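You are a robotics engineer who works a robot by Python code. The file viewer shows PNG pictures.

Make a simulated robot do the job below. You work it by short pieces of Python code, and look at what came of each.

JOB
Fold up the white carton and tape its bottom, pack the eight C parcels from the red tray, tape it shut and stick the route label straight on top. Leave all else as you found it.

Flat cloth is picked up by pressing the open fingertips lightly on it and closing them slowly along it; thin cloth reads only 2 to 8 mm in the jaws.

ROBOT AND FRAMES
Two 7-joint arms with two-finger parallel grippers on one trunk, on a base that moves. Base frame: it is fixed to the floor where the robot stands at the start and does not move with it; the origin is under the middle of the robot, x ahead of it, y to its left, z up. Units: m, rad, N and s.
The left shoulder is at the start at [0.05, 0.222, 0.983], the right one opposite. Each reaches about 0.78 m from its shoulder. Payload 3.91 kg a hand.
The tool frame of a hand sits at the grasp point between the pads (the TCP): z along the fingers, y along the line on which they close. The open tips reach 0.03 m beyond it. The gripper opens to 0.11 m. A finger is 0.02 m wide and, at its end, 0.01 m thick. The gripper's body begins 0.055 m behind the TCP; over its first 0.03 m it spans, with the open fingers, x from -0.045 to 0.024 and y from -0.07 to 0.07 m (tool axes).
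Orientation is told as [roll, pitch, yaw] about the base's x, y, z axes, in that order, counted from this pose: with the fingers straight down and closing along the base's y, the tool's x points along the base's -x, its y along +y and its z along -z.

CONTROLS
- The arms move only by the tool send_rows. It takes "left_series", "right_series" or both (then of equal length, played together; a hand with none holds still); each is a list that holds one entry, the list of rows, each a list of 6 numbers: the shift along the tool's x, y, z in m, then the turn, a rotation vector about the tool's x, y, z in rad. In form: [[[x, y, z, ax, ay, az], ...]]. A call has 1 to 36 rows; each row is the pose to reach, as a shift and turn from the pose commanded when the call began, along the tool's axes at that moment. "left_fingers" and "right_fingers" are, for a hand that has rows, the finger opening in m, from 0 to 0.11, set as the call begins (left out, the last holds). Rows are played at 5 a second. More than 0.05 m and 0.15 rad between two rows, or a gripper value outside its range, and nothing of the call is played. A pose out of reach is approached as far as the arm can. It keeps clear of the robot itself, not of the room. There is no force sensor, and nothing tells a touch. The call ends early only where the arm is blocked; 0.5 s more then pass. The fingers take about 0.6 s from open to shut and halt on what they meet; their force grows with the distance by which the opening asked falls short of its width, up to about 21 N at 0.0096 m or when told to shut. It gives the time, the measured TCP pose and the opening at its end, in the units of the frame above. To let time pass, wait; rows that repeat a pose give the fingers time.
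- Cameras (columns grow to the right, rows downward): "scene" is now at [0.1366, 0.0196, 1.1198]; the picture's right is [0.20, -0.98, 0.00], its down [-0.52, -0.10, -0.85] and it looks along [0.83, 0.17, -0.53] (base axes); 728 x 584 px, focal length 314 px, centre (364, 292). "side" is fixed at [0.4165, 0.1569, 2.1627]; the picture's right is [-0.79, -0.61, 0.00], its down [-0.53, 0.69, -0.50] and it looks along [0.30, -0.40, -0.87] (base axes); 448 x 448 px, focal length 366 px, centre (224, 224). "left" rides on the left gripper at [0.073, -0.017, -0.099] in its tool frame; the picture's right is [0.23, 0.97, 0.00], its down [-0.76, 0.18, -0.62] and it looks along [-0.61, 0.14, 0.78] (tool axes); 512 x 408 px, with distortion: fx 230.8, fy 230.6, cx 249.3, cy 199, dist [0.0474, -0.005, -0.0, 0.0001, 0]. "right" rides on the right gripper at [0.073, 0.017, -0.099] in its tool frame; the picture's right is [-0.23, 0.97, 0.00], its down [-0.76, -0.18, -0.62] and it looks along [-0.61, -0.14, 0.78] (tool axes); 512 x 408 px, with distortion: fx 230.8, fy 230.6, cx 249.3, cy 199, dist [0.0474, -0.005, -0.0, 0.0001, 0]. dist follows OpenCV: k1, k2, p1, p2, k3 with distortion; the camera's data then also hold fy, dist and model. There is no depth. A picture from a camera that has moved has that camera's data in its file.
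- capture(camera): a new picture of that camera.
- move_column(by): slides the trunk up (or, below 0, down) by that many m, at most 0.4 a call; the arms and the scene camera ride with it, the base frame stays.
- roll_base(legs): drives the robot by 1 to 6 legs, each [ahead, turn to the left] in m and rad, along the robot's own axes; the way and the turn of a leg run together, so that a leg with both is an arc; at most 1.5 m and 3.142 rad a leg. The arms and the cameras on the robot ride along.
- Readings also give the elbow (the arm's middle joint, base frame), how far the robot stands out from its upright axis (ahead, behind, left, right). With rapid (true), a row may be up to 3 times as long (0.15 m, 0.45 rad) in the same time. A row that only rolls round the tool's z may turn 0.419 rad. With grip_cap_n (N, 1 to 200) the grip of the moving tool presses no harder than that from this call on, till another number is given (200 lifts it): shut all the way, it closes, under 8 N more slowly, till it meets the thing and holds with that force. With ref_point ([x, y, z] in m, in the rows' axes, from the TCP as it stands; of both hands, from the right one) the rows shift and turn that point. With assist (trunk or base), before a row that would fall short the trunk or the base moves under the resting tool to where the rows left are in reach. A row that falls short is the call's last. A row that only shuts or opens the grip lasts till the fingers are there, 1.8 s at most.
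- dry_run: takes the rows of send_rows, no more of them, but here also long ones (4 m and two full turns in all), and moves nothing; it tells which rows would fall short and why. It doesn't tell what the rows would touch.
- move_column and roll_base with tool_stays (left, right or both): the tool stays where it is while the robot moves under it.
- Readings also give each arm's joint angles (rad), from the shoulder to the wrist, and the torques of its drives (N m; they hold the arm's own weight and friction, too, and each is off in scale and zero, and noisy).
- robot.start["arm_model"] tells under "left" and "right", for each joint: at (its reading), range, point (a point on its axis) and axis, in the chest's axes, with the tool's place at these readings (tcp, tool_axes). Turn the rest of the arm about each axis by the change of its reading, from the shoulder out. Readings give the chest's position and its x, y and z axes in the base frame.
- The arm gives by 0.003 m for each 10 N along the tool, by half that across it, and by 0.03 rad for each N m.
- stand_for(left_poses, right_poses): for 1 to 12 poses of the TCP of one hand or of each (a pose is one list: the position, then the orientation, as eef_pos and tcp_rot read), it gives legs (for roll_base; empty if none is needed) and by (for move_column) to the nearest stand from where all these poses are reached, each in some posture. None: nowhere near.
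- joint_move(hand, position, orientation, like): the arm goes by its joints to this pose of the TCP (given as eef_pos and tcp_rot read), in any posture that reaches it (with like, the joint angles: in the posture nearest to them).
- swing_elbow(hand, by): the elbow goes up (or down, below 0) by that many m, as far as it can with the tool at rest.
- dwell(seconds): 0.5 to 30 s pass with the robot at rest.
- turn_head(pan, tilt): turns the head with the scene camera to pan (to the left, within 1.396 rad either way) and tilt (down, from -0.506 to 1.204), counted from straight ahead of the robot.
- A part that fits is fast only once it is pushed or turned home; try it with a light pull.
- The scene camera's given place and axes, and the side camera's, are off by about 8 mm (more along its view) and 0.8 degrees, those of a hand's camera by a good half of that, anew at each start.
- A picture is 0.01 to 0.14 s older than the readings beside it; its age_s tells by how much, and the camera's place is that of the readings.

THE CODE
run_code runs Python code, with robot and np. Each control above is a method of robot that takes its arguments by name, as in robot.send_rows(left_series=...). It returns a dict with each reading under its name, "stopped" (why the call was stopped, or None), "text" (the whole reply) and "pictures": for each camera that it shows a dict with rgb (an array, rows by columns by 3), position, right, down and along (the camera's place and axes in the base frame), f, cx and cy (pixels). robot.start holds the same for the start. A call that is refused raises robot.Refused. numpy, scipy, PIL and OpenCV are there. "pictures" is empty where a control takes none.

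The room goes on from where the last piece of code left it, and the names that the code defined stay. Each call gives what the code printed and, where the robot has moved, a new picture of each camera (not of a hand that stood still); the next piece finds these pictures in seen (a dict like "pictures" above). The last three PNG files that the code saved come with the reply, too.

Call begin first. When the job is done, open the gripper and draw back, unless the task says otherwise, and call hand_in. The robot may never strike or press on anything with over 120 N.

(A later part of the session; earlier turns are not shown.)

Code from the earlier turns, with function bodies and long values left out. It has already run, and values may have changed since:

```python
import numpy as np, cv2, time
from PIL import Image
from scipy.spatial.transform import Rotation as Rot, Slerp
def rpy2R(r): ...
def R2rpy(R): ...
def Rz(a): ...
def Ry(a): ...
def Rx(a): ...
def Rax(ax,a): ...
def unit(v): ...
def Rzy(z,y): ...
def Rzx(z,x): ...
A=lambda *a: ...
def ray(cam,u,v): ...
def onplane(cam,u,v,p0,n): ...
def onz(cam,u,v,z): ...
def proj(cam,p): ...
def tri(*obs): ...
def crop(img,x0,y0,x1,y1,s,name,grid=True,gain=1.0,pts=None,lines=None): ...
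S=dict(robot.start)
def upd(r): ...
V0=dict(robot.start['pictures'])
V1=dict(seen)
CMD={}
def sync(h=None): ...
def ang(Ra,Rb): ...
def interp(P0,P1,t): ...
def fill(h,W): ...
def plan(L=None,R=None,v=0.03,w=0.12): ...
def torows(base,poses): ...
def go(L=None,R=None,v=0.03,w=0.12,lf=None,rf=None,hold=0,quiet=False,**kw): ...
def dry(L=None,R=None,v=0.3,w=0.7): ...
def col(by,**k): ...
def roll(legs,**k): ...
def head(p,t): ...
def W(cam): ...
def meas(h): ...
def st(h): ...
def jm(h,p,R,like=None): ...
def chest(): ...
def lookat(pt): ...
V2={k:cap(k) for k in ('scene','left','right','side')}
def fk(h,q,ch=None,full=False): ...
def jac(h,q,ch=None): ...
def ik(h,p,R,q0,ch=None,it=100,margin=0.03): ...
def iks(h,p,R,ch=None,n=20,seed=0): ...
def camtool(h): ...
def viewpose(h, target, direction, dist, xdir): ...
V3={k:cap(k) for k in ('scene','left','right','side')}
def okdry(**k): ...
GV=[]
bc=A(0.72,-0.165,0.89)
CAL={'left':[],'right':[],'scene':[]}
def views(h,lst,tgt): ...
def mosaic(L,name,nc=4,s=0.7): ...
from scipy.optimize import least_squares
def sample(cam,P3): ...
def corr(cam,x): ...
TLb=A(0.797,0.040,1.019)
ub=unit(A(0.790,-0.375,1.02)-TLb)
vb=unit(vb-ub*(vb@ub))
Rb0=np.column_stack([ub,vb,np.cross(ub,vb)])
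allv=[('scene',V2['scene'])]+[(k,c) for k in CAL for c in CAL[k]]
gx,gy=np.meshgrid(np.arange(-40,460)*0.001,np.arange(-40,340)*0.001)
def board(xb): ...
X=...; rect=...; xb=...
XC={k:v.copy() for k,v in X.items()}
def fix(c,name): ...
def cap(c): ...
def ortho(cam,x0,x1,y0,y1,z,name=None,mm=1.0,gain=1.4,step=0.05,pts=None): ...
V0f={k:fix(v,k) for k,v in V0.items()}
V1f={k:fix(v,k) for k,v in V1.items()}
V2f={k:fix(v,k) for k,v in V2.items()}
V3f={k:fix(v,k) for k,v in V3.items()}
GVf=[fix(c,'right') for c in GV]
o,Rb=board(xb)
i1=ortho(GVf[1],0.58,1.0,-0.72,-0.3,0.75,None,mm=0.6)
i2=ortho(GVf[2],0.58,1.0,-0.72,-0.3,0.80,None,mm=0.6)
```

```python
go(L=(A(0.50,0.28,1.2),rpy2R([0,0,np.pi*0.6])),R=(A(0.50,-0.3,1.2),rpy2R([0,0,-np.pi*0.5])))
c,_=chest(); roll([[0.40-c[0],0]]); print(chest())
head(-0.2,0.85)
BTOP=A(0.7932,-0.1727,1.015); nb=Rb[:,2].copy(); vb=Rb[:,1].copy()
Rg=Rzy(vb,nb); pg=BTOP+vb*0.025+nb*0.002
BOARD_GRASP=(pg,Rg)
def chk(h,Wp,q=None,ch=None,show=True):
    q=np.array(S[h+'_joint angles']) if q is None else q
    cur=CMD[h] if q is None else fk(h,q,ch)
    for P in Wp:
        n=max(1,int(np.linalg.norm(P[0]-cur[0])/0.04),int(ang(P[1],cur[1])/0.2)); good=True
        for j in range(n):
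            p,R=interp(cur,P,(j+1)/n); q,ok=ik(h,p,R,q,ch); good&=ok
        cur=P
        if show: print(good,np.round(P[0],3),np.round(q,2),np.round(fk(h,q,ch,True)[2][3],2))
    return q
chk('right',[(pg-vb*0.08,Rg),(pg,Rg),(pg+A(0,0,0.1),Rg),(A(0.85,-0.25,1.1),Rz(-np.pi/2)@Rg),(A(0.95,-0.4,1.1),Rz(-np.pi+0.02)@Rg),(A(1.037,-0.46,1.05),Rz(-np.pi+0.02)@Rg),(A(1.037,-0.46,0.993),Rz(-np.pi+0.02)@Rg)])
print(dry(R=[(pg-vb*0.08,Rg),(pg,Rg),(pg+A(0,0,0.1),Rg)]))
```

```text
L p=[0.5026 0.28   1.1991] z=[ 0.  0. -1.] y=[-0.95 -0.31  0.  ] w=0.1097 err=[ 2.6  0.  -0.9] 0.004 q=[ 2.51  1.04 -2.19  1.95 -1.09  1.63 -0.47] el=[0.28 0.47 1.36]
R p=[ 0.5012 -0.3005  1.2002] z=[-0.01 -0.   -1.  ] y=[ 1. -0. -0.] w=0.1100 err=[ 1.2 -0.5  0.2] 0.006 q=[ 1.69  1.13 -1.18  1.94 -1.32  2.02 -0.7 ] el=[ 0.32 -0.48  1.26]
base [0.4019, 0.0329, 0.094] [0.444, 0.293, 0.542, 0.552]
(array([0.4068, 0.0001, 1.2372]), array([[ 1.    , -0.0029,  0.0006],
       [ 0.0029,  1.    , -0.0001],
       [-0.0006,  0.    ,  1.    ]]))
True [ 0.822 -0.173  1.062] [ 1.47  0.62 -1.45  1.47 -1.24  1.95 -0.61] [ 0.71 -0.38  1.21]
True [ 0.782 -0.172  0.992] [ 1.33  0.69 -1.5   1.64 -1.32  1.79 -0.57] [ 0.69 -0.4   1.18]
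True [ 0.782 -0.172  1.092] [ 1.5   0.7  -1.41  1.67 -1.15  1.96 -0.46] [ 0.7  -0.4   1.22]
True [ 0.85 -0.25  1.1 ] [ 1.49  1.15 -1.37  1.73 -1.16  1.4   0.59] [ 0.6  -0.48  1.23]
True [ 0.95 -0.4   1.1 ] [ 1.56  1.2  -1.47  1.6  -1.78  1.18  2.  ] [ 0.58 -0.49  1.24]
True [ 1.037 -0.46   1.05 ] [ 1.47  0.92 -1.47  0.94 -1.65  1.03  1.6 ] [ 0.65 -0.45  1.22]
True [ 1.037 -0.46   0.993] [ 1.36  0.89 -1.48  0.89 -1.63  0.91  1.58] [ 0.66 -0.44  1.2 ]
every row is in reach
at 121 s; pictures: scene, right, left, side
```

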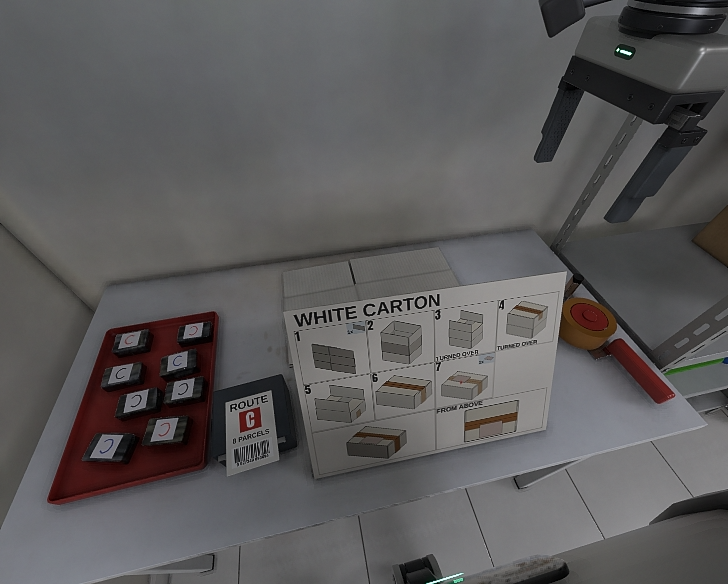

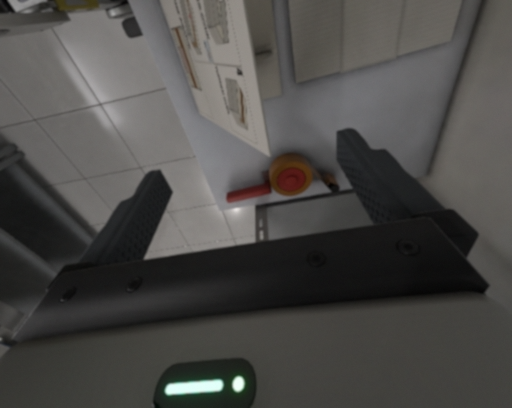

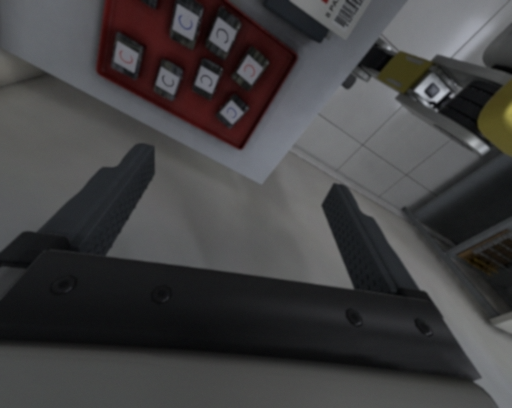

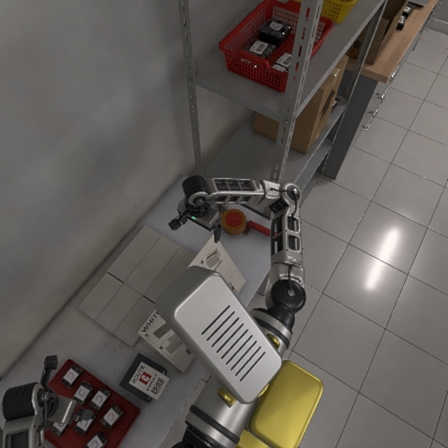

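```python
def trim(h,quiet=True):
    T=CMD[h]; upd(robot.dwell(seconds=0.5)); sync(h)
    go(quiet=quiet,**{'L' if h=='left' else 'R':T})
go(R=[(pg-vb*0.12,Rg),(pg-vb*0.07,Rg)],rf=0.05); trim('right',False)
c=cap('right'); crop(c,60,0,460,280,3,'a.png',gain=1.5,pts=proj(c,[BTOP,BTOP+A(-0.0045,-0.21,0),pg]))
```

```text
R p=[ 0.8157 -0.1702  1.0516] z=[-0.49  0.01 -0.87] y=[ 0.87 -0.02 -0.49] w=0.0502 err=[-1.7  3.1 -1.4] 0.007 q=[ 1.67  0.61 -1.79  1.5  -1.08  1.74 -0.68] el=[ 0.71 -0.38  1.26]
R p=[ 0.8168 -0.1735  1.054 ] z=[-0.5   0.01 -0.86] y=[ 0.86 -0.02 -0.5 ] w=0.0502 err=[-0.6 -0.2  1. ] 0.005 q=[ 1.67  0.62 -1.79  1.48 -1.07  1.76 -0.69] el=[ 0.71 -0.38  1.26]
at 125 s; pictures: scene, right, side, a.png
```

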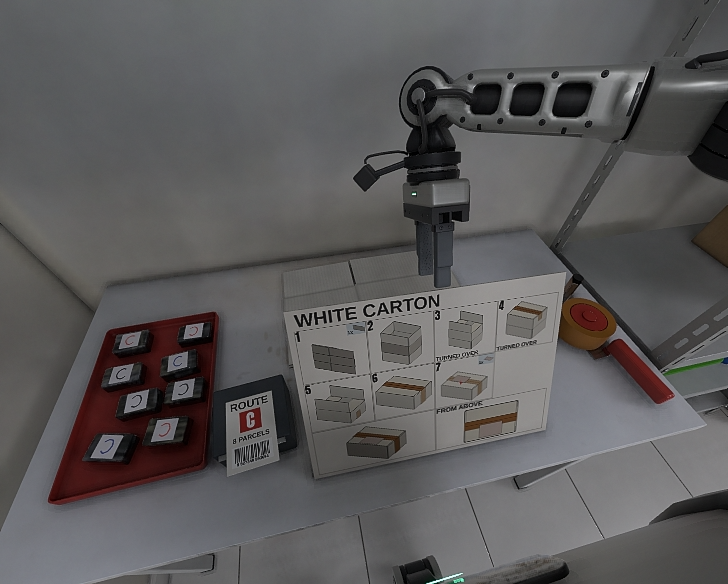

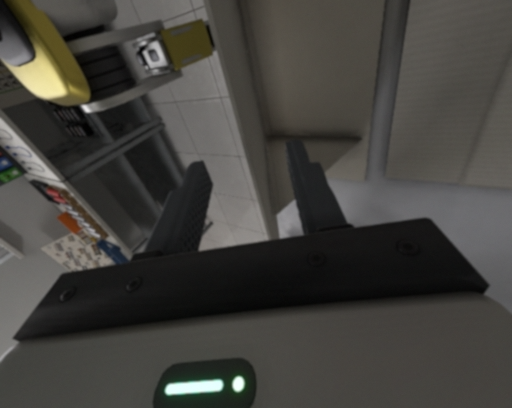

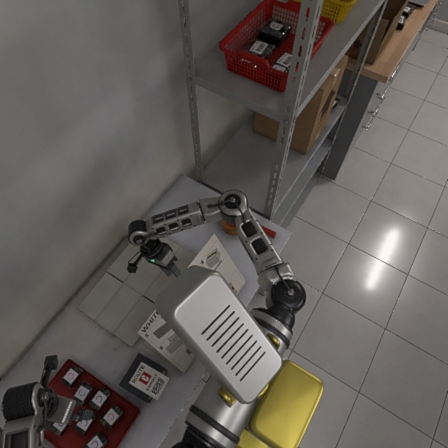

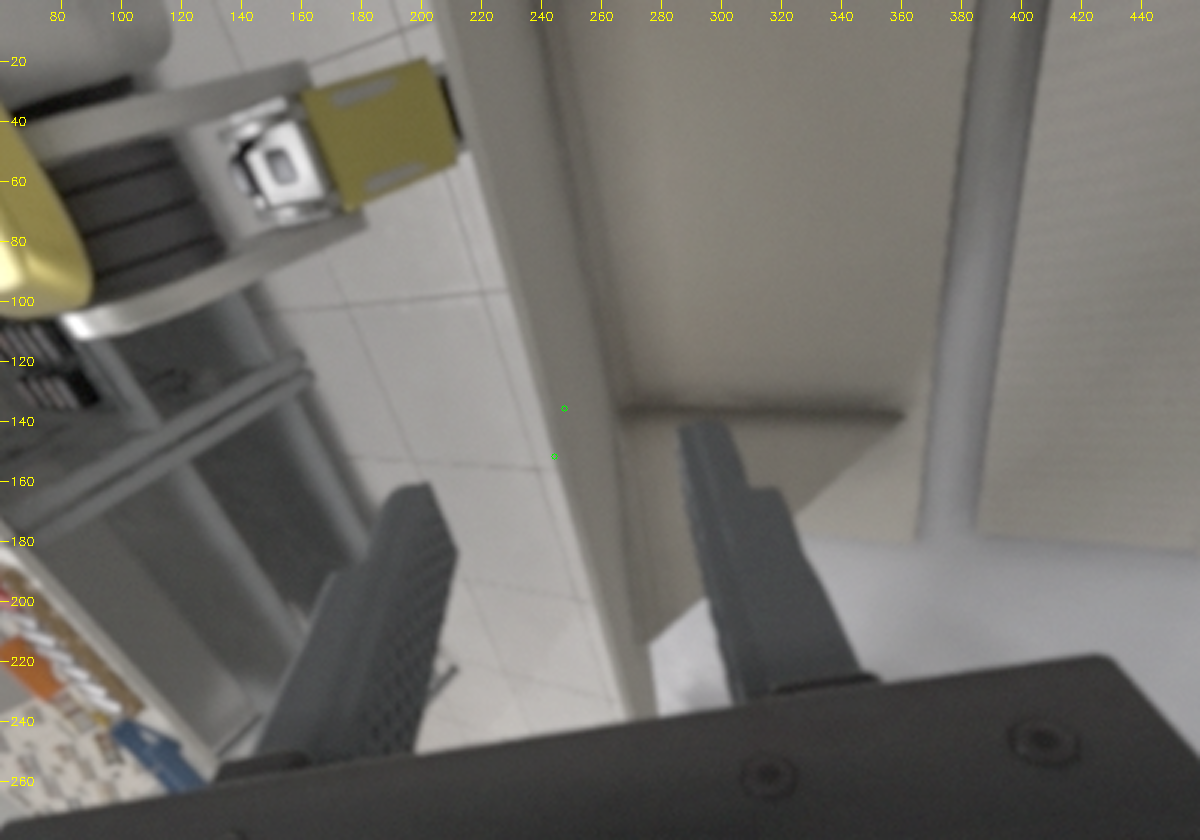

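```python
go(R=(pg,Rg),v=0.015)
go(rf=0.0,hold=3)
c0=cap('scene'); print(S['right_joint torques'])
go(R=(pg+A(0,0,0.008),Rg),v=0.002); print(S['right_joint torques'])
c1=cap('scene')
a=crop(c0,270,240,600,500,2.2,None,gain=1.3); b=crop(c1,270,240,600,500,2.2,None,gain=1.3)
Image.fromarray(np.hstack([a,b])).save('a.png')
```

```text
R p=[ 0.7827 -0.1736  0.9958] z=[-0.5   0.02 -0.86] y=[ 0.86 -0.02 -0.5 ] w=0.0502 err=[ 0.3 -1.2  3.5] 0.007 q=[ 1.58  0.67 -1.85  1.62 -1.14  1.6  -0.64] el=[ 0.7  -0.39  1.24]
R p=[ 0.7829 -0.1735  0.9959] z=[-0.5   0.01 -0.87] y=[ 0.87 -0.02 -0.5 ] w=0.0030 err=[ 0.4 -1.1  3.6] 0.006 q=[ 1.58  0.67 -1.85  1.62 -1.15  1.6  -0.64] el=[ 0.7  -0.39  1.24]
[12.05, -0.03, 5.19, -0.13, 0.44, 0.42, 0.03]
R p=[ 0.7842 -0.1736  1.0018] z=[-0.5   0.02 -0.87] y=[ 0.87 -0.02 -0.5 ] w=0.0030 err=[ 1.8 -1.2  1.5] 0.006 q=[ 1.59  0.67 -1.84  1.63 -1.14  1.62 -0.63] el=[ 0.7  -0.39  1.24]
[12.98, -0.46, 5.79, -0.15, 0.71, 0.56, -0.03]
at 129 s; pictures: scene, right, side, a.png
```

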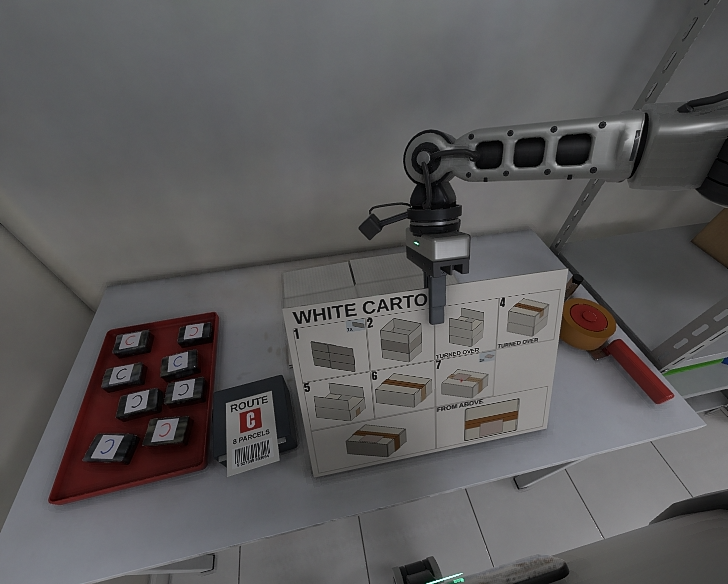

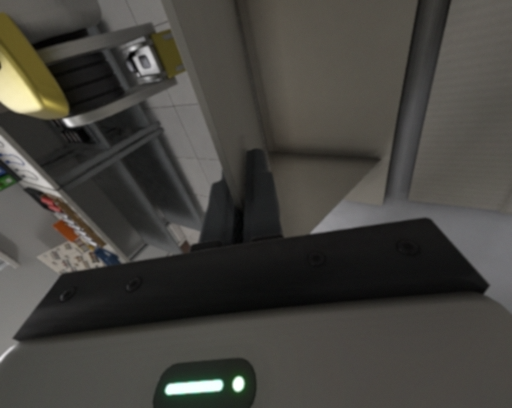

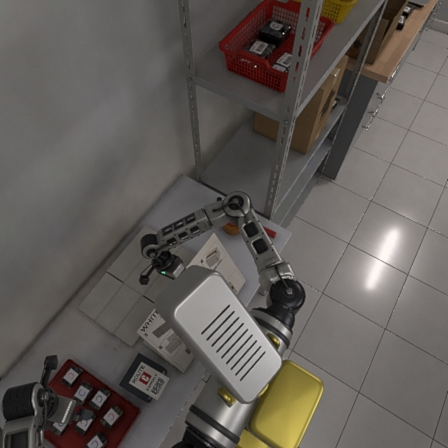

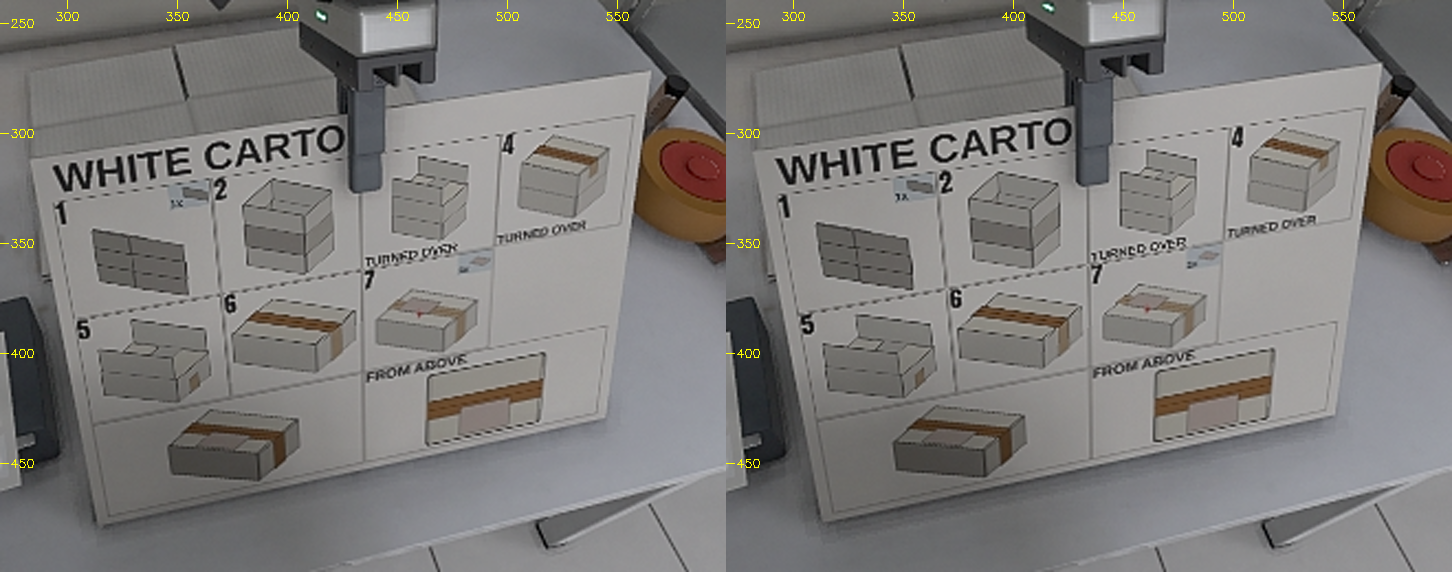

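```python
go(R=(pg+A(0,-0.005,0.11),Rg),v=0.012)
c=cap('scene'); crop(c,200,150,680,520,2,'a.png',gain=1.3)
Rpark=Rz(-np.pi+0.022)@Rg
WR=[(A(0.86,-0.22,1.105),Rz(-0.3)@Rg),(A(0.88,-0.28,1.105),Rz(-np.pi/2)@Rg),(A(0.93,-0.38,1.105),Rz(-np.pi*0.85)@Rg),(A(0.98,-0.43,1.09),Rpark)]
print(dry(R=WR[:3]))
```

```text
R p=[ 0.7826 -0.1796  1.1044] z=[-0.5   0.01 -0.87] y=[ 0.87 -0.02 -0.5 ] w=0.0030 err=[ 0.1 -2.2  2.1] 0.004 q=[ 1.8   0.71 -1.78  1.66 -0.97  1.8  -0.58] el=[ 0.69 -0.4   1.28]
every row is in reach
at 131 s; pictures: scene, right, side, a.png
```

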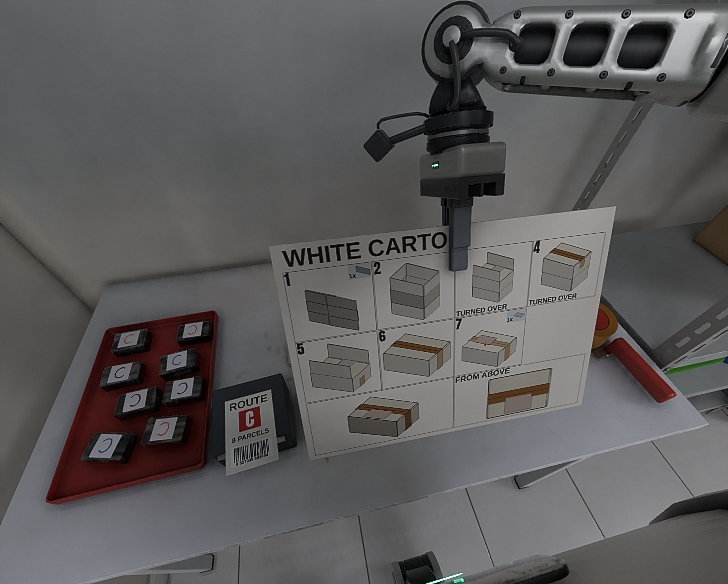

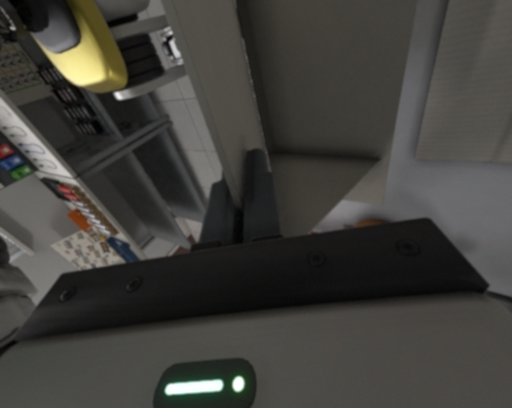

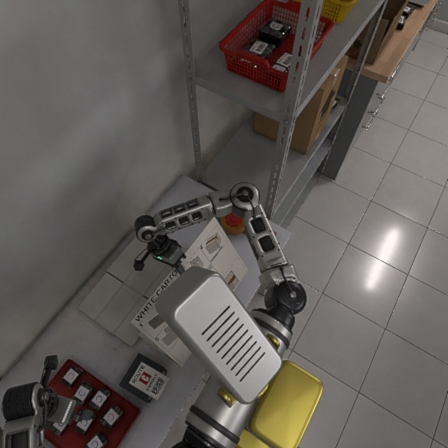

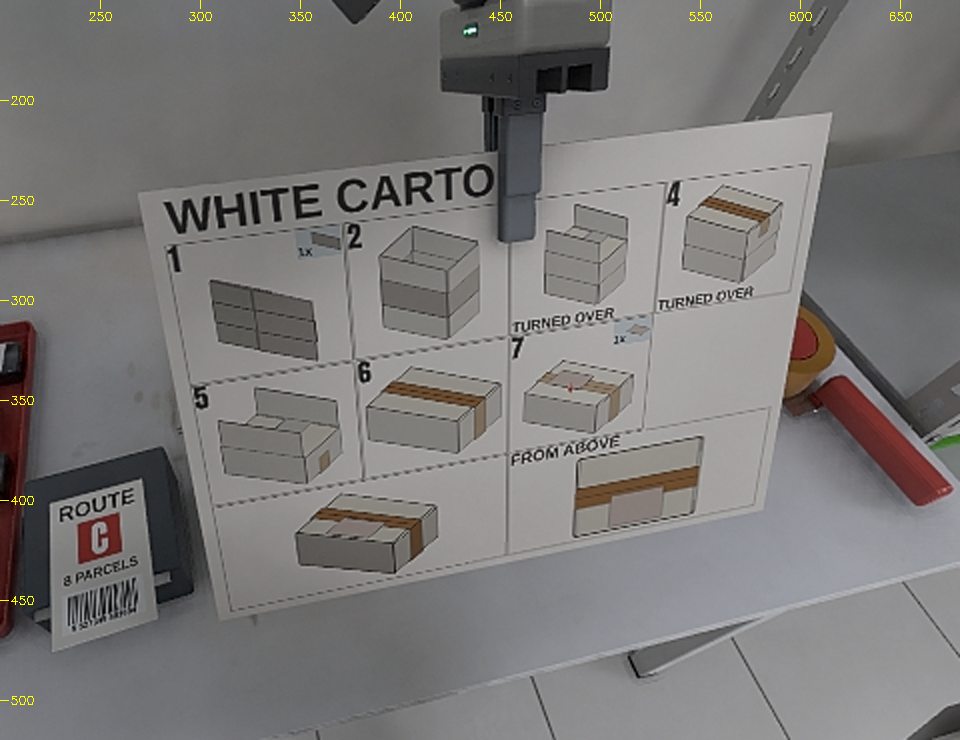

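```python
BOARDPIC=c
go(R=WR,v=0.02,w=0.08)
head(-0.1,0.8)
```

```text
R p=[ 0.9794 -0.4308  1.0902] z=[ 0.49 -0.01 -0.87] y=[-0.87  0.   -0.49] w=0.0030 err=[-0.6 -0.8  0.2] 0.013 q=[ 1.93  1.1  -2.03  1.38 -1.53  0.97  1.87] el=[ 0.6  -0.48  1.28]
at 141 s; pictures: scene, right, side
```

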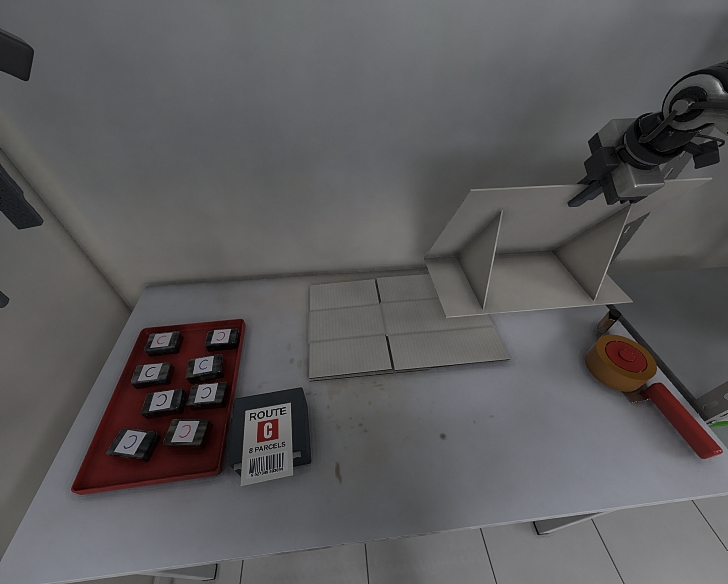

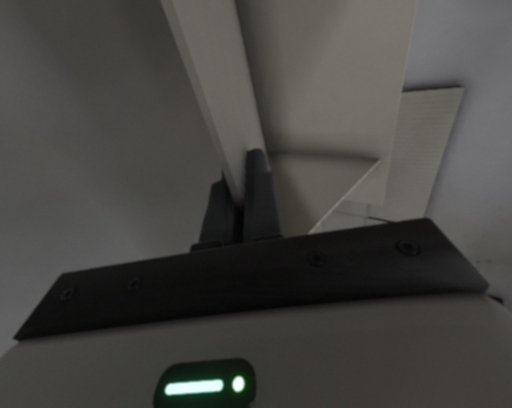

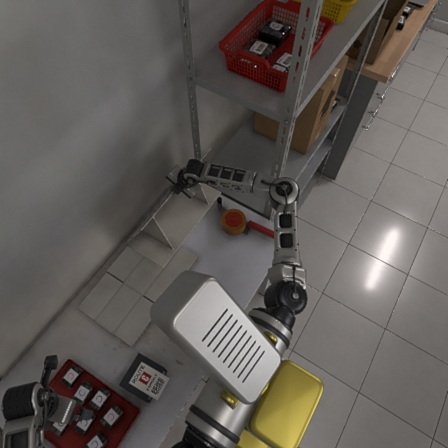

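```python
if okdry(R=(A(1.025,-0.455,1.05),Rpark)): go(R=(A(1.025,-0.455,1.05),Rpark),v=0.015)
head(0,0.85)
sc=cap('scene'); crop(sc,320,240,560,380,6,'a.png',gain=1.3)
PL=viewpose('left',A(0.87,-0.08,0.755),A(0.7,-0.25,-0.6),0.27,A(0.5,0,1)); print(PL[0],PL[1][:,2])
WL=[(A(0.75,0.1,1.05),rpy2R([0,0,np.pi*0.9])),PL]
if okdry(L=WL): go(L=WL); lc=cap('left'); crop(lc,60,20,460,240,3.6,'b.png',gain=1.6)
```

```text
R p=[ 1.0262 -0.4574  1.0488] z=[ 0.5  -0.   -0.87] y=[-0.87  0.   -0.5 ] w=0.0030 err=[ 1.2 -2.4 -1.2] 0.005 q=[ 1.74  0.94 -1.97  1.03 -1.38  0.88  1.64] el=[ 0.65 -0.45  1.26]
[ 0.7289 -0.0538  0.8235] [ 0.8936 -0.2684 -0.3598]
left hand would fall short: row 4 (row 4: joint 3, 5 at its end (1 is at the shoulder); short by 0.064 m and 0.297 rad; another posture of the arm reaches the last pose; with assist the robot looks for a place from which the rows are in reach)
at 144 s; pictures: scene, right, side, a.png
```

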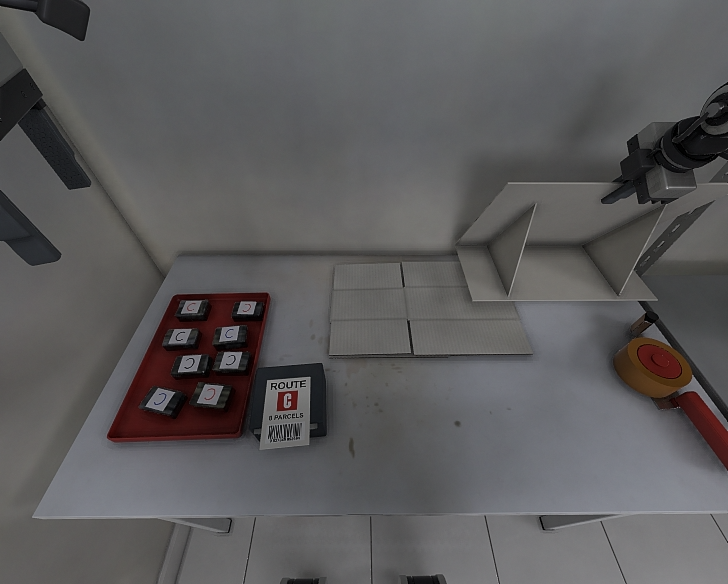

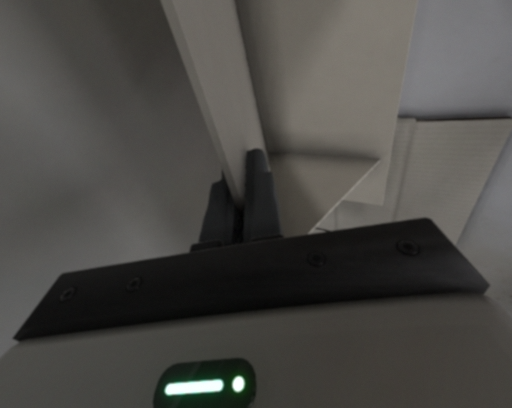

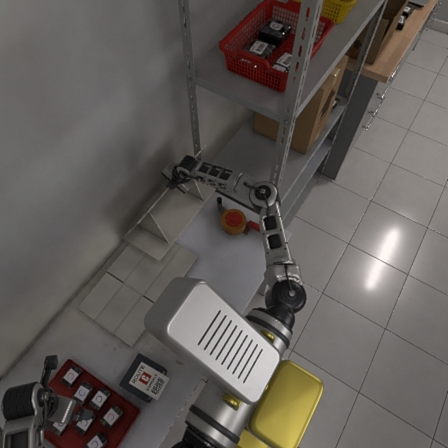

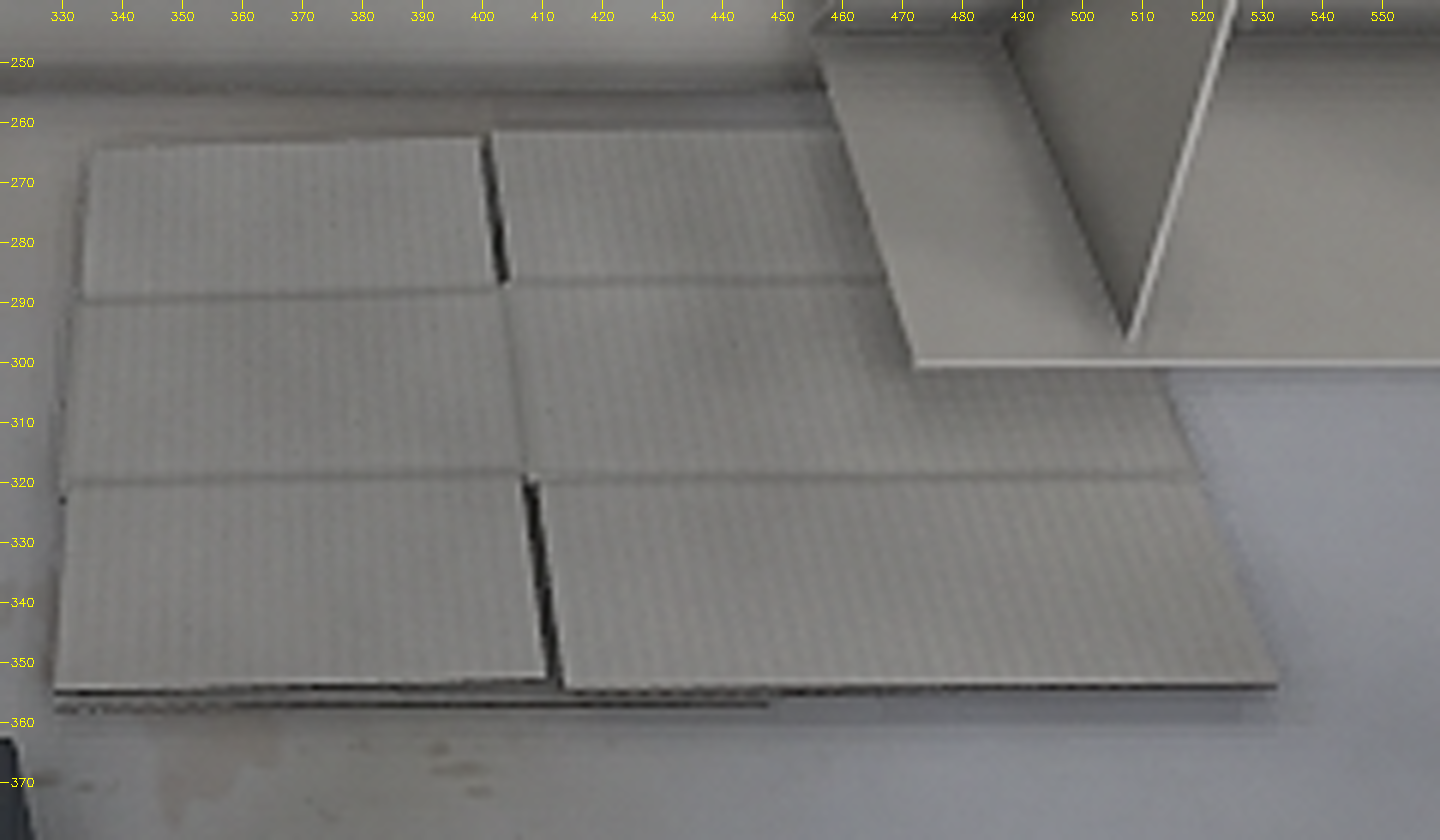

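```python
LOG=[]
def upd(r):
    for k,v in r.items():
        if k not in ('pictures',): S[k]=v
    if r.get('stopped'): print('STOPPED:',r['stopped'])
    if 'left_joint angles' in r: LOG.append({k:v for k,v in r.items() if k not in ('pictures','text')})
    return r
def tau(h,n=4):
    T=[]
    for i in range(n):
        upd(robot.dwell(seconds=0.5)); T.append(S[h+'_joint torques'])
    return np.mean(T,0)
def force(h,t0,t1=None,off=0.02):
    t1=np.array(S[h+'_joint torques']) if t1 is None else t1
    p,R,J,_=jac(h,S[h+'_joint angles']); r_=R[:,2]*off
    Jv=J[:3]+np.cross(J[3:].T,r_).T
    w=1/A(0.3,0.3,0.15,0.15,0.05,0.05,0.05)
    return np.linalg.lstsq(Jv.T*w[:,None],(t1-t0)*w,rcond=None)[0]
def tip(pt,R,d=0.03): return (np.array(pt,float)-R[:,2]*d,R)
Rd=Rzy(A(0.45,0,-0.9),A(0,-1,0))
WL=[(A(0.75,0.1,1.0),rpy2R([0,0,np.pi*0.9])),tip(A(0.84,-0.12,0.88),Rd)]
print(dry(L=WL+[tip(A(0.90,-0.13,0.755),Rd),tip(A(0.88,-0.17,0.755),Rd),tip(A(0.66,-0.17,0.755),Rd)]))
if okdry(L=WL): go(L=WL); lc=cap('left'); crop(lc,0,0,512,260,2.8,'b.png',gain=1.6)
for i in range(4): print(tau('left',1),meas('left')[0])
```

```text
left hand would fall short: row 4, 5, 6 (row 4: the arm would meet the robot's body; short by 0.007 m and 0.0 rad; another posture of the arm reaches the last pose; with assist the robot looks for a place from which the rows are in reach)
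L p=[ 0.826  -0.1231  0.9062] z=[ 0.45 -0.   -0.89] y=[ 0. -1.  0.] w=0.1097 err=[-0.6 -3.1 -0.6] 0.002 q=[ 1.53 -0.24 -2.06  1.4  -2.04  1.17  1.87] el=[0.74 0.13 1.21]
[12.21 -1.59  4.8  -1.59 -0.47  0.34 -0.06] [ 0.8256 -0.1231  0.9058]
[12.57 -1.34  4.96 -1.81 -0.45  0.33 -0.07] [ 0.8256 -0.1231  0.9058]
[12.67 -1.35  4.91 -1.53 -0.44  0.32 -0.09] [ 0.8257 -0.1231  0.9058]
[12.29 -1.38  5.06 -1.48 -0.42  0.34 -0.1 ] [ 0.8257 -0.1231  0.9058]
at 151 s; pictures: scene, left, side, b.png
```

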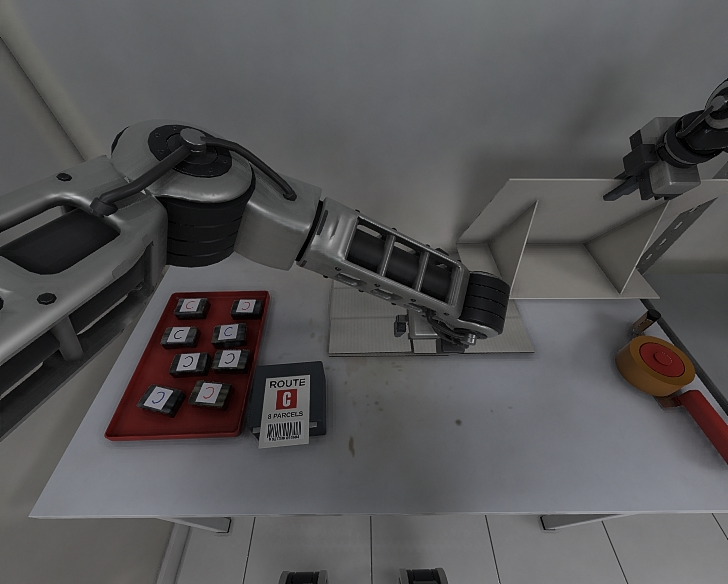

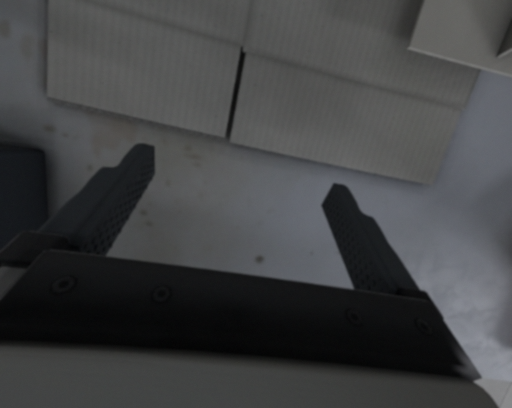

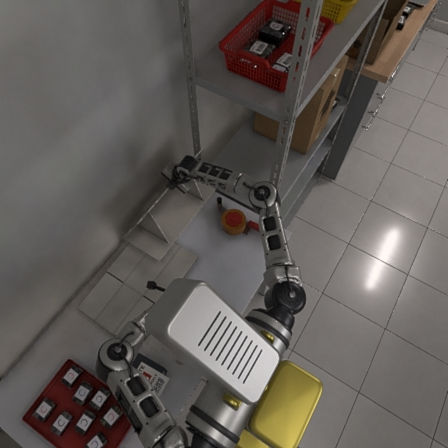

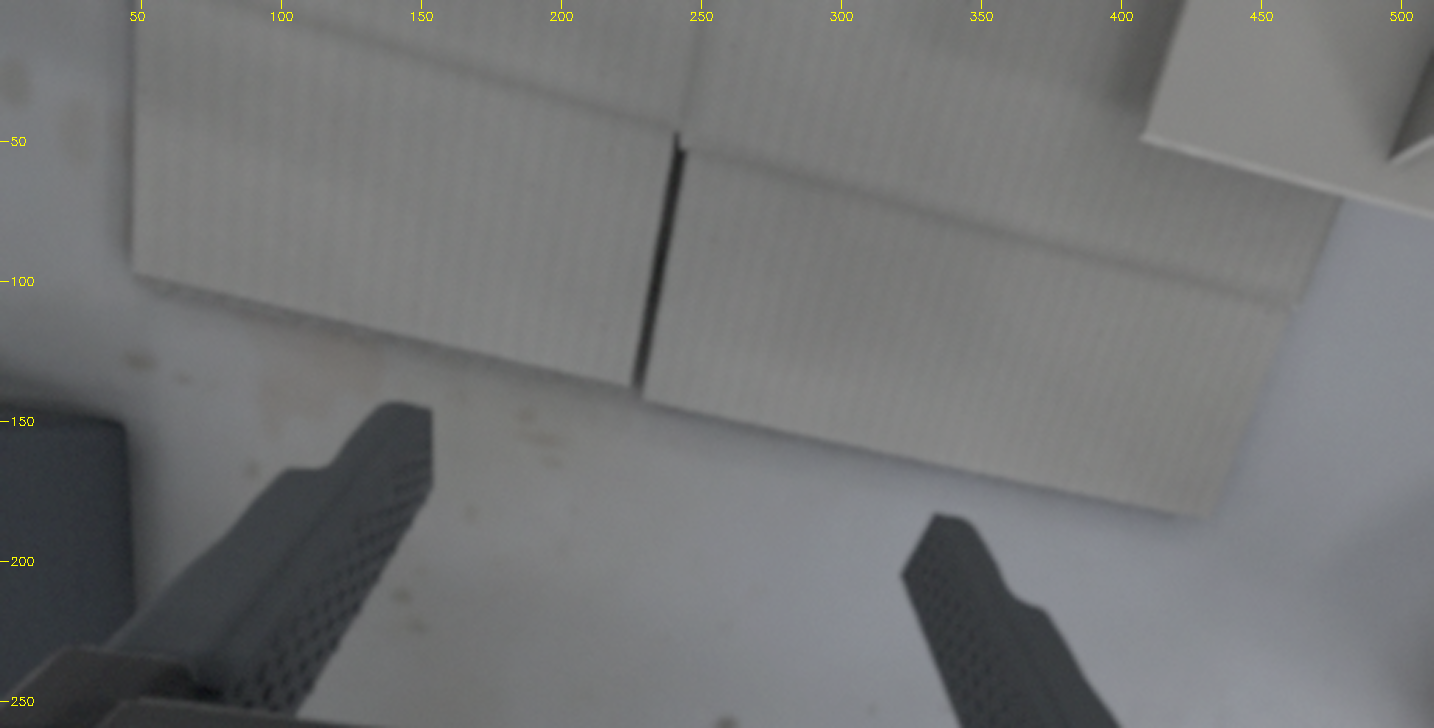

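```python
print('edge',tri((lc,47,97),(sc,328.7,354.6)),tri((lc,225,137),(sc,410.7,352.7)),tri((lc,229,142),(sc,413.7,354)),tri((lc,431,184),(sc,532.3,353.6)))
print('crease',tri((lc,241,47),(sc,407.5,318.5)),tri((lc,463,110),(sc,520,319)))
Rd=Rzy(A(0.2,-0.4,-0.9),A(-0.894,-0.447,0)); print(Rd)
WL=[tip(A(0.90,-0.04,0.86),Rd),tip(A(0.94,-0.05,0.79),Rd)]
print(dry(L=WL+[tip(A(0.94,-0.05,0.755),Rd),tip(A(0.92,-0.09,0.755),Rd),tip(A(0.73,-0.09,0.755),Rd)]))
Rd2=Rzy(A(0.2,-0.4,-0.9),A(0.894,0.447,0))
print(chk('left',WL+[tip(A(0.94,-0.05,0.755),Rd),tip(A(0.92,-0.09,0.755),Rd),tip(A(0.73,-0.09,0.755),Rd)]))
```

```text
edge (array([0.8654, 0.0696, 0.758 ]), array([0.0004, 0.0004])) (array([ 0.8662, -0.1044,  0.7624]), array([0.0002, 0.0002])) (array([ 0.8618, -0.1098,  0.7647]), array([0.0001, 0.0001])) (array([ 0.8627, -0.3636,  0.7616]), array([0.0005, 0.0005]))
crease (array([ 0.9528, -0.1052,  0.7671]), array([0.0007, 0.0007])) (array([ 0.9507, -0.3656,  0.7644]), array([0.0003, 0.0003]))
[[ 0.4005 -0.8944  0.199 ]
 [-0.801  -0.4472 -0.398 ]
 [ 0.445   0.     -0.8955]]
every row is in reach
True [ 0.894 -0.028  0.887] [ 1.6   0.17 -2.23  1.42 -1.5   0.47  0.15] [0.75 0.26 1.23]
True [ 0.934 -0.038  0.817] [ 1.32  0.05 -2.11  0.97 -1.33  0.52 -0.26] [0.74 0.22 1.15]
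True [ 0.934 -0.038  0.782] [ 1.21  0.01 -2.08  0.81 -1.3   0.52 -0.38] [0.73 0.21 1.12]
True [ 0.914 -0.078  0.782] [ 1.22 -0.09 -2.14  0.82 -1.35  0.49 -0.23] [0.73 0.18 1.12]
True [ 0.724 -0.078  0.782] [ 1.29  0.02 -2.29  1.65 -2.55  0.64  1.17] [0.74 0.22 1.14]
[ 1.2868  0.0242 -2.2901  1.6532 -2.5506  0.6447  1.1744]
at 151 s; pictures: scene, side
```

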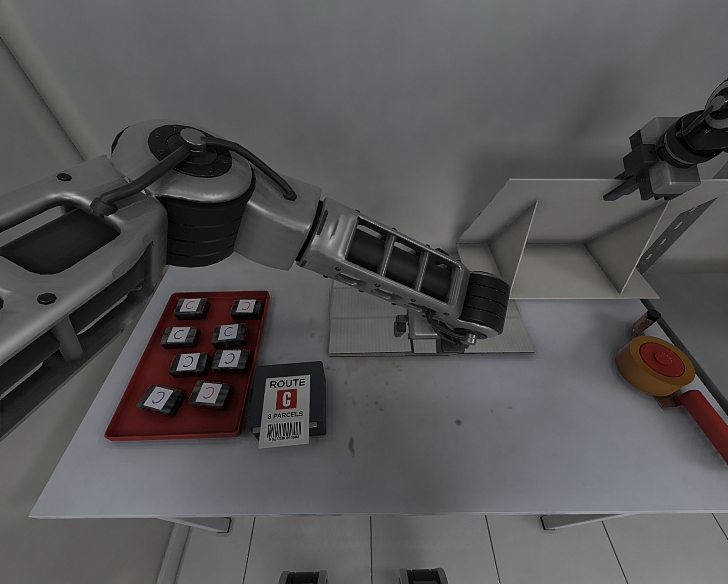

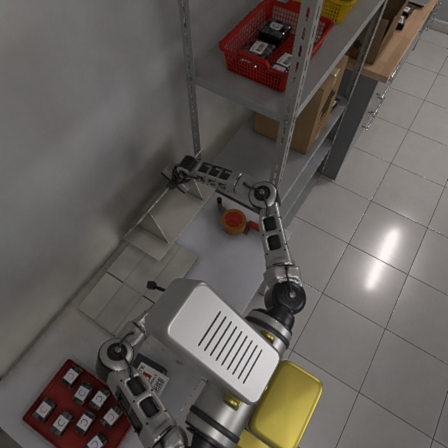

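```python
def K(h,P): return {'L' if h=='left' else 'R':P}
def touch(h,d,step,maxd,thr,verbose=True):
    d=unit(d); p,R=CMD[h]
    go(quiet=True,**K(h,(p+d*step,R))); t0=tau(h,2); s=step
    while s<maxd:
        s+=step; ok=go(quiet=True,**K(h,(p+d*s,R))); F=force(h,t0)
        if verbose: print('%.4f'%s,meas(h)[0],np.round((meas(h)[0]-CMD[h][0])*1000,1),np.round(F,1))
        if not ok or F@d>thr: return t0,True
    return t0,False
Rd=Rzy(A(0,-0.15,-0.99),A(-1,0,0))
WL=[tip(A(0.88,0.03,0.86),Rd),tip(A(0.925,0.035,0.775),Rd)]
if okdry(L=WL+[tip(A(0.925,0.035,0.755),Rd),tip(A(0.915,-0.025,0.755),Rd),tip(A(0.73,-0.025,0.755),Rd)]):
    go(L=WL,lf=0.08); trim('left',False)
    t0,hit=touch('left',A(0,0,-1),0.002,0.024,5)
```

```text
L p=[0.9239 0.0405 0.8047] z=[-0.   -0.15 -0.99] y=[-1.  0.  0.] w=0.0802 err=[-1.1  1.   0. ] 0.005 q=[ 1.3   0.1  -2.04  0.87 -1.33  0.91 -0.84] el=[0.74 0.23 1.14]
L p=[0.9238 0.0383 0.8051] z=[-0.   -0.14 -0.99] y=[-1.  0.  0.] w=0.0802 err=[-1.2 -1.2  0.4] 0.007 q=[ 1.3   0.09 -2.04  0.87 -1.34  0.92 -0.83] el=[0.74 0.23 1.14]
0.0040 [0.9252 0.0386 0.8002] [ 0.2 -0.9 -0.5] [ 0.3 -0.5 -0.4]
0.0060 [0.9242 0.0382 0.7978] [-0.8 -1.3 -0.9] [-0.1 -0.4 -0.8]
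0.0080 [0.9242 0.0388 0.7979] [-0.8 -0.7  1.2] [ 0.6 -0.2 -1.1]
0.0100 [0.9249 0.0389 0.7962] [-0.1 -0.6  1.5] [ 0.6 -0.6 -2.4]
0.0120 [0.9239 0.0394 0.7936] [-1.1 -0.1  0.9] [ 0.2 -0.4 -1.3]
0.0140 [0.924  0.0378 0.79  ] [-1.  -1.7 -0.7] [ 0.3 -0.8 -1.5]
0.0160 [0.9242 0.0383 0.789 ] [-0.8 -1.2  0.3] [ 0.2 -0.6 -2. ]
0.0180 [0.9243 0.0382 0.7887] [-0.7 -1.3  2. ] [ 1.8 -1.6 -6.6]
at 162 s; pictures: scene, left, side
```

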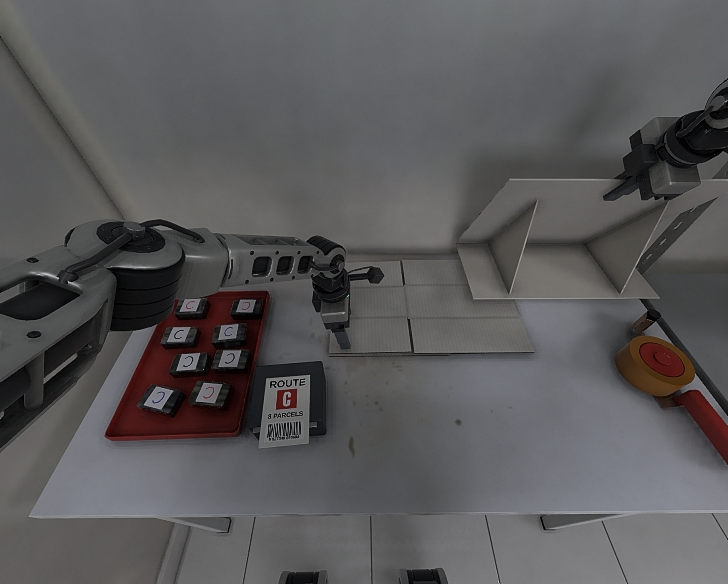

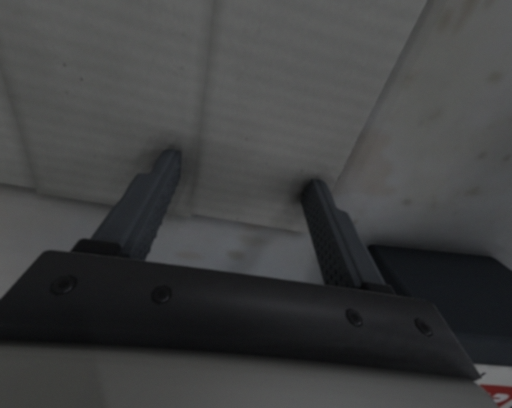

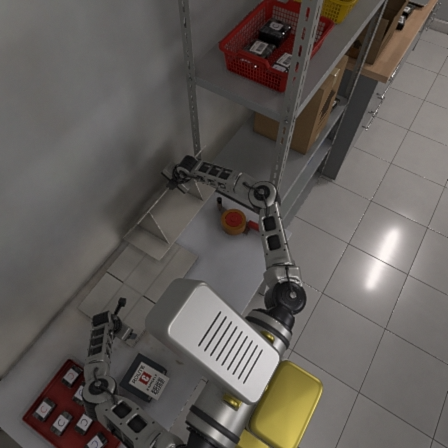

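```python
p,R=CMD['left']
go(L=(p+A(-0.01,-0.05,-0.0005),R),v=0.008); print(force('left',t0))
sc=cap('scene'); ortho(sc,0.55,1.22,-0.72,0.3,0.76,'a.png',mm=1.0)
```

```text
L p=[ 0.9161 -0.0111  0.7888] z=[ 0.01 -0.14 -0.99] y=[-1.   -0.   -0.01] w=0.0799 err=[ 1.1 -0.6  2.6] 0.012 q=[ 1.23 -0.08 -2.04  0.69 -1.34  0.93 -0.82] el=[0.73 0.18 1.13]
[-1.4314 -2.7994 -9.7775]
at 164 s; pictures: scene, left, side, a.png
```

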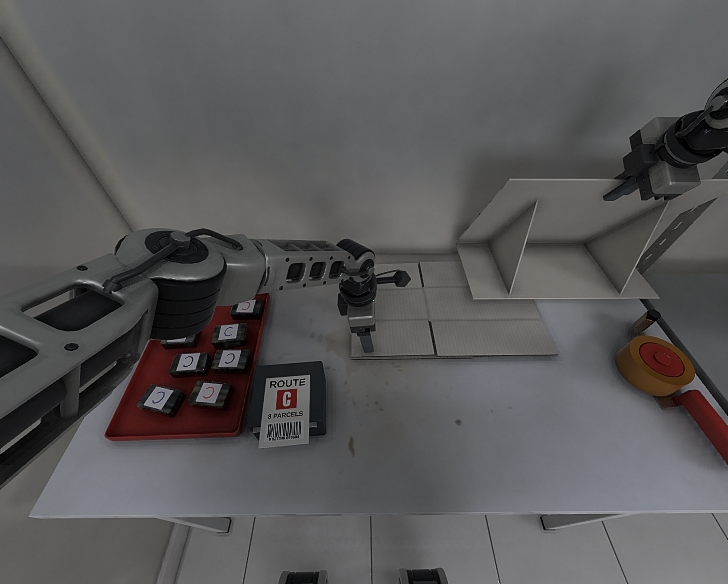

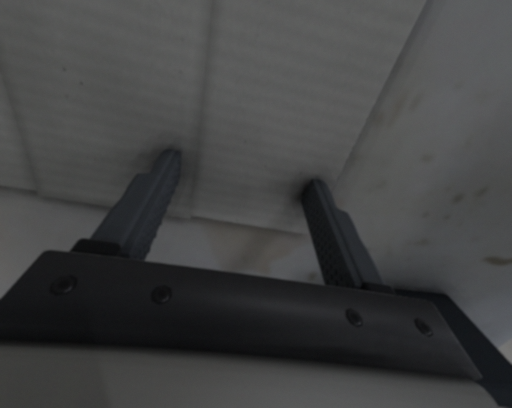

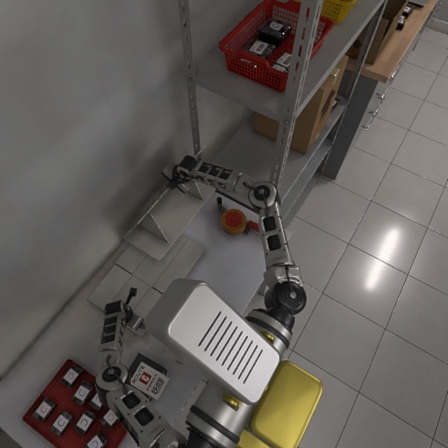

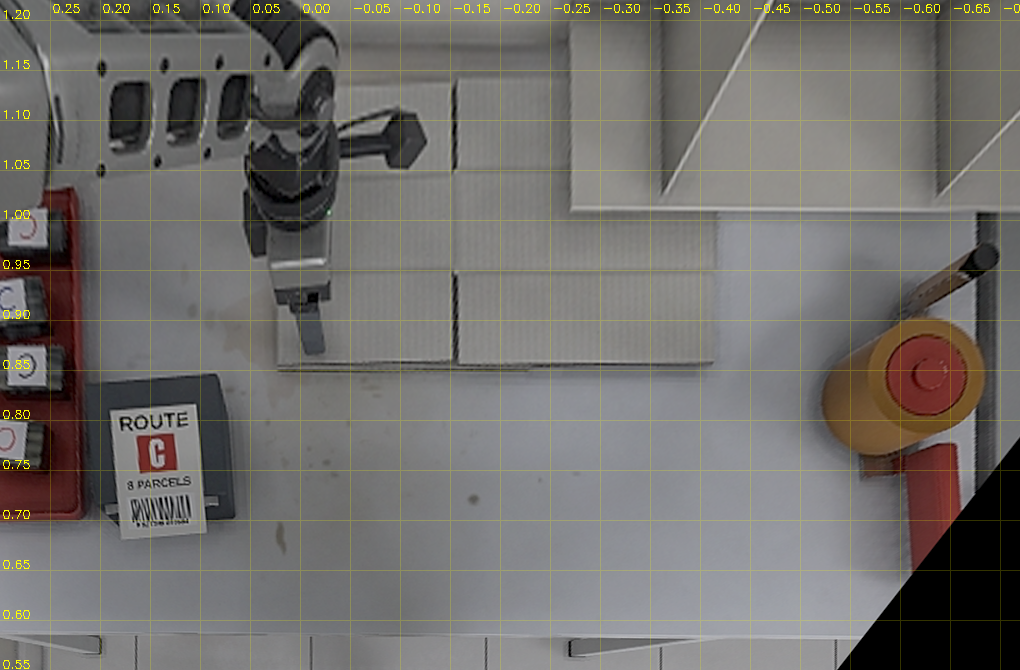

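```python
p,R=CMD['left']
go(L=(p+A(-0.10,-0.005,0.0005),R),v=0.012); print(force('left',t0))
go(L=(p+A(-0.21,-0.005,0.0005),R),v=0.012); print(force('left',t0))
sc=cap('scene'); ortho(sc,0.55,1.22,-0.72,0.3,0.76,'a.png',mm=1.0)
```

```text
L p=[ 0.816  -0.0184  0.7892] z=[ 0.   -0.15 -0.99] y=[-1.  0. -0.] w=0.0799 err=[ 1.  -2.9  2.5] 0.006 q=[ 1.36  0.06 -2.2   1.31 -1.6   0.75 -0.26] el=[0.74 0.22 1.16]
[-3.267  -1.2091 -4.531 ]
L p=[ 0.7069 -0.0175  0.7893] z=[ 0.   -0.15 -0.99] y=[-1. -0. -0.] w=0.0799 err=[ 1.9 -2.   2.6] 0.005 q=[ 1.33  0.11 -2.22  1.71 -2.03  0.82  0.27] el=[0.74 0.24 1.15]
[ -6.1464  -0.9985 -10.7784]
at 168 s; pictures: scene, left, side, a.png
```

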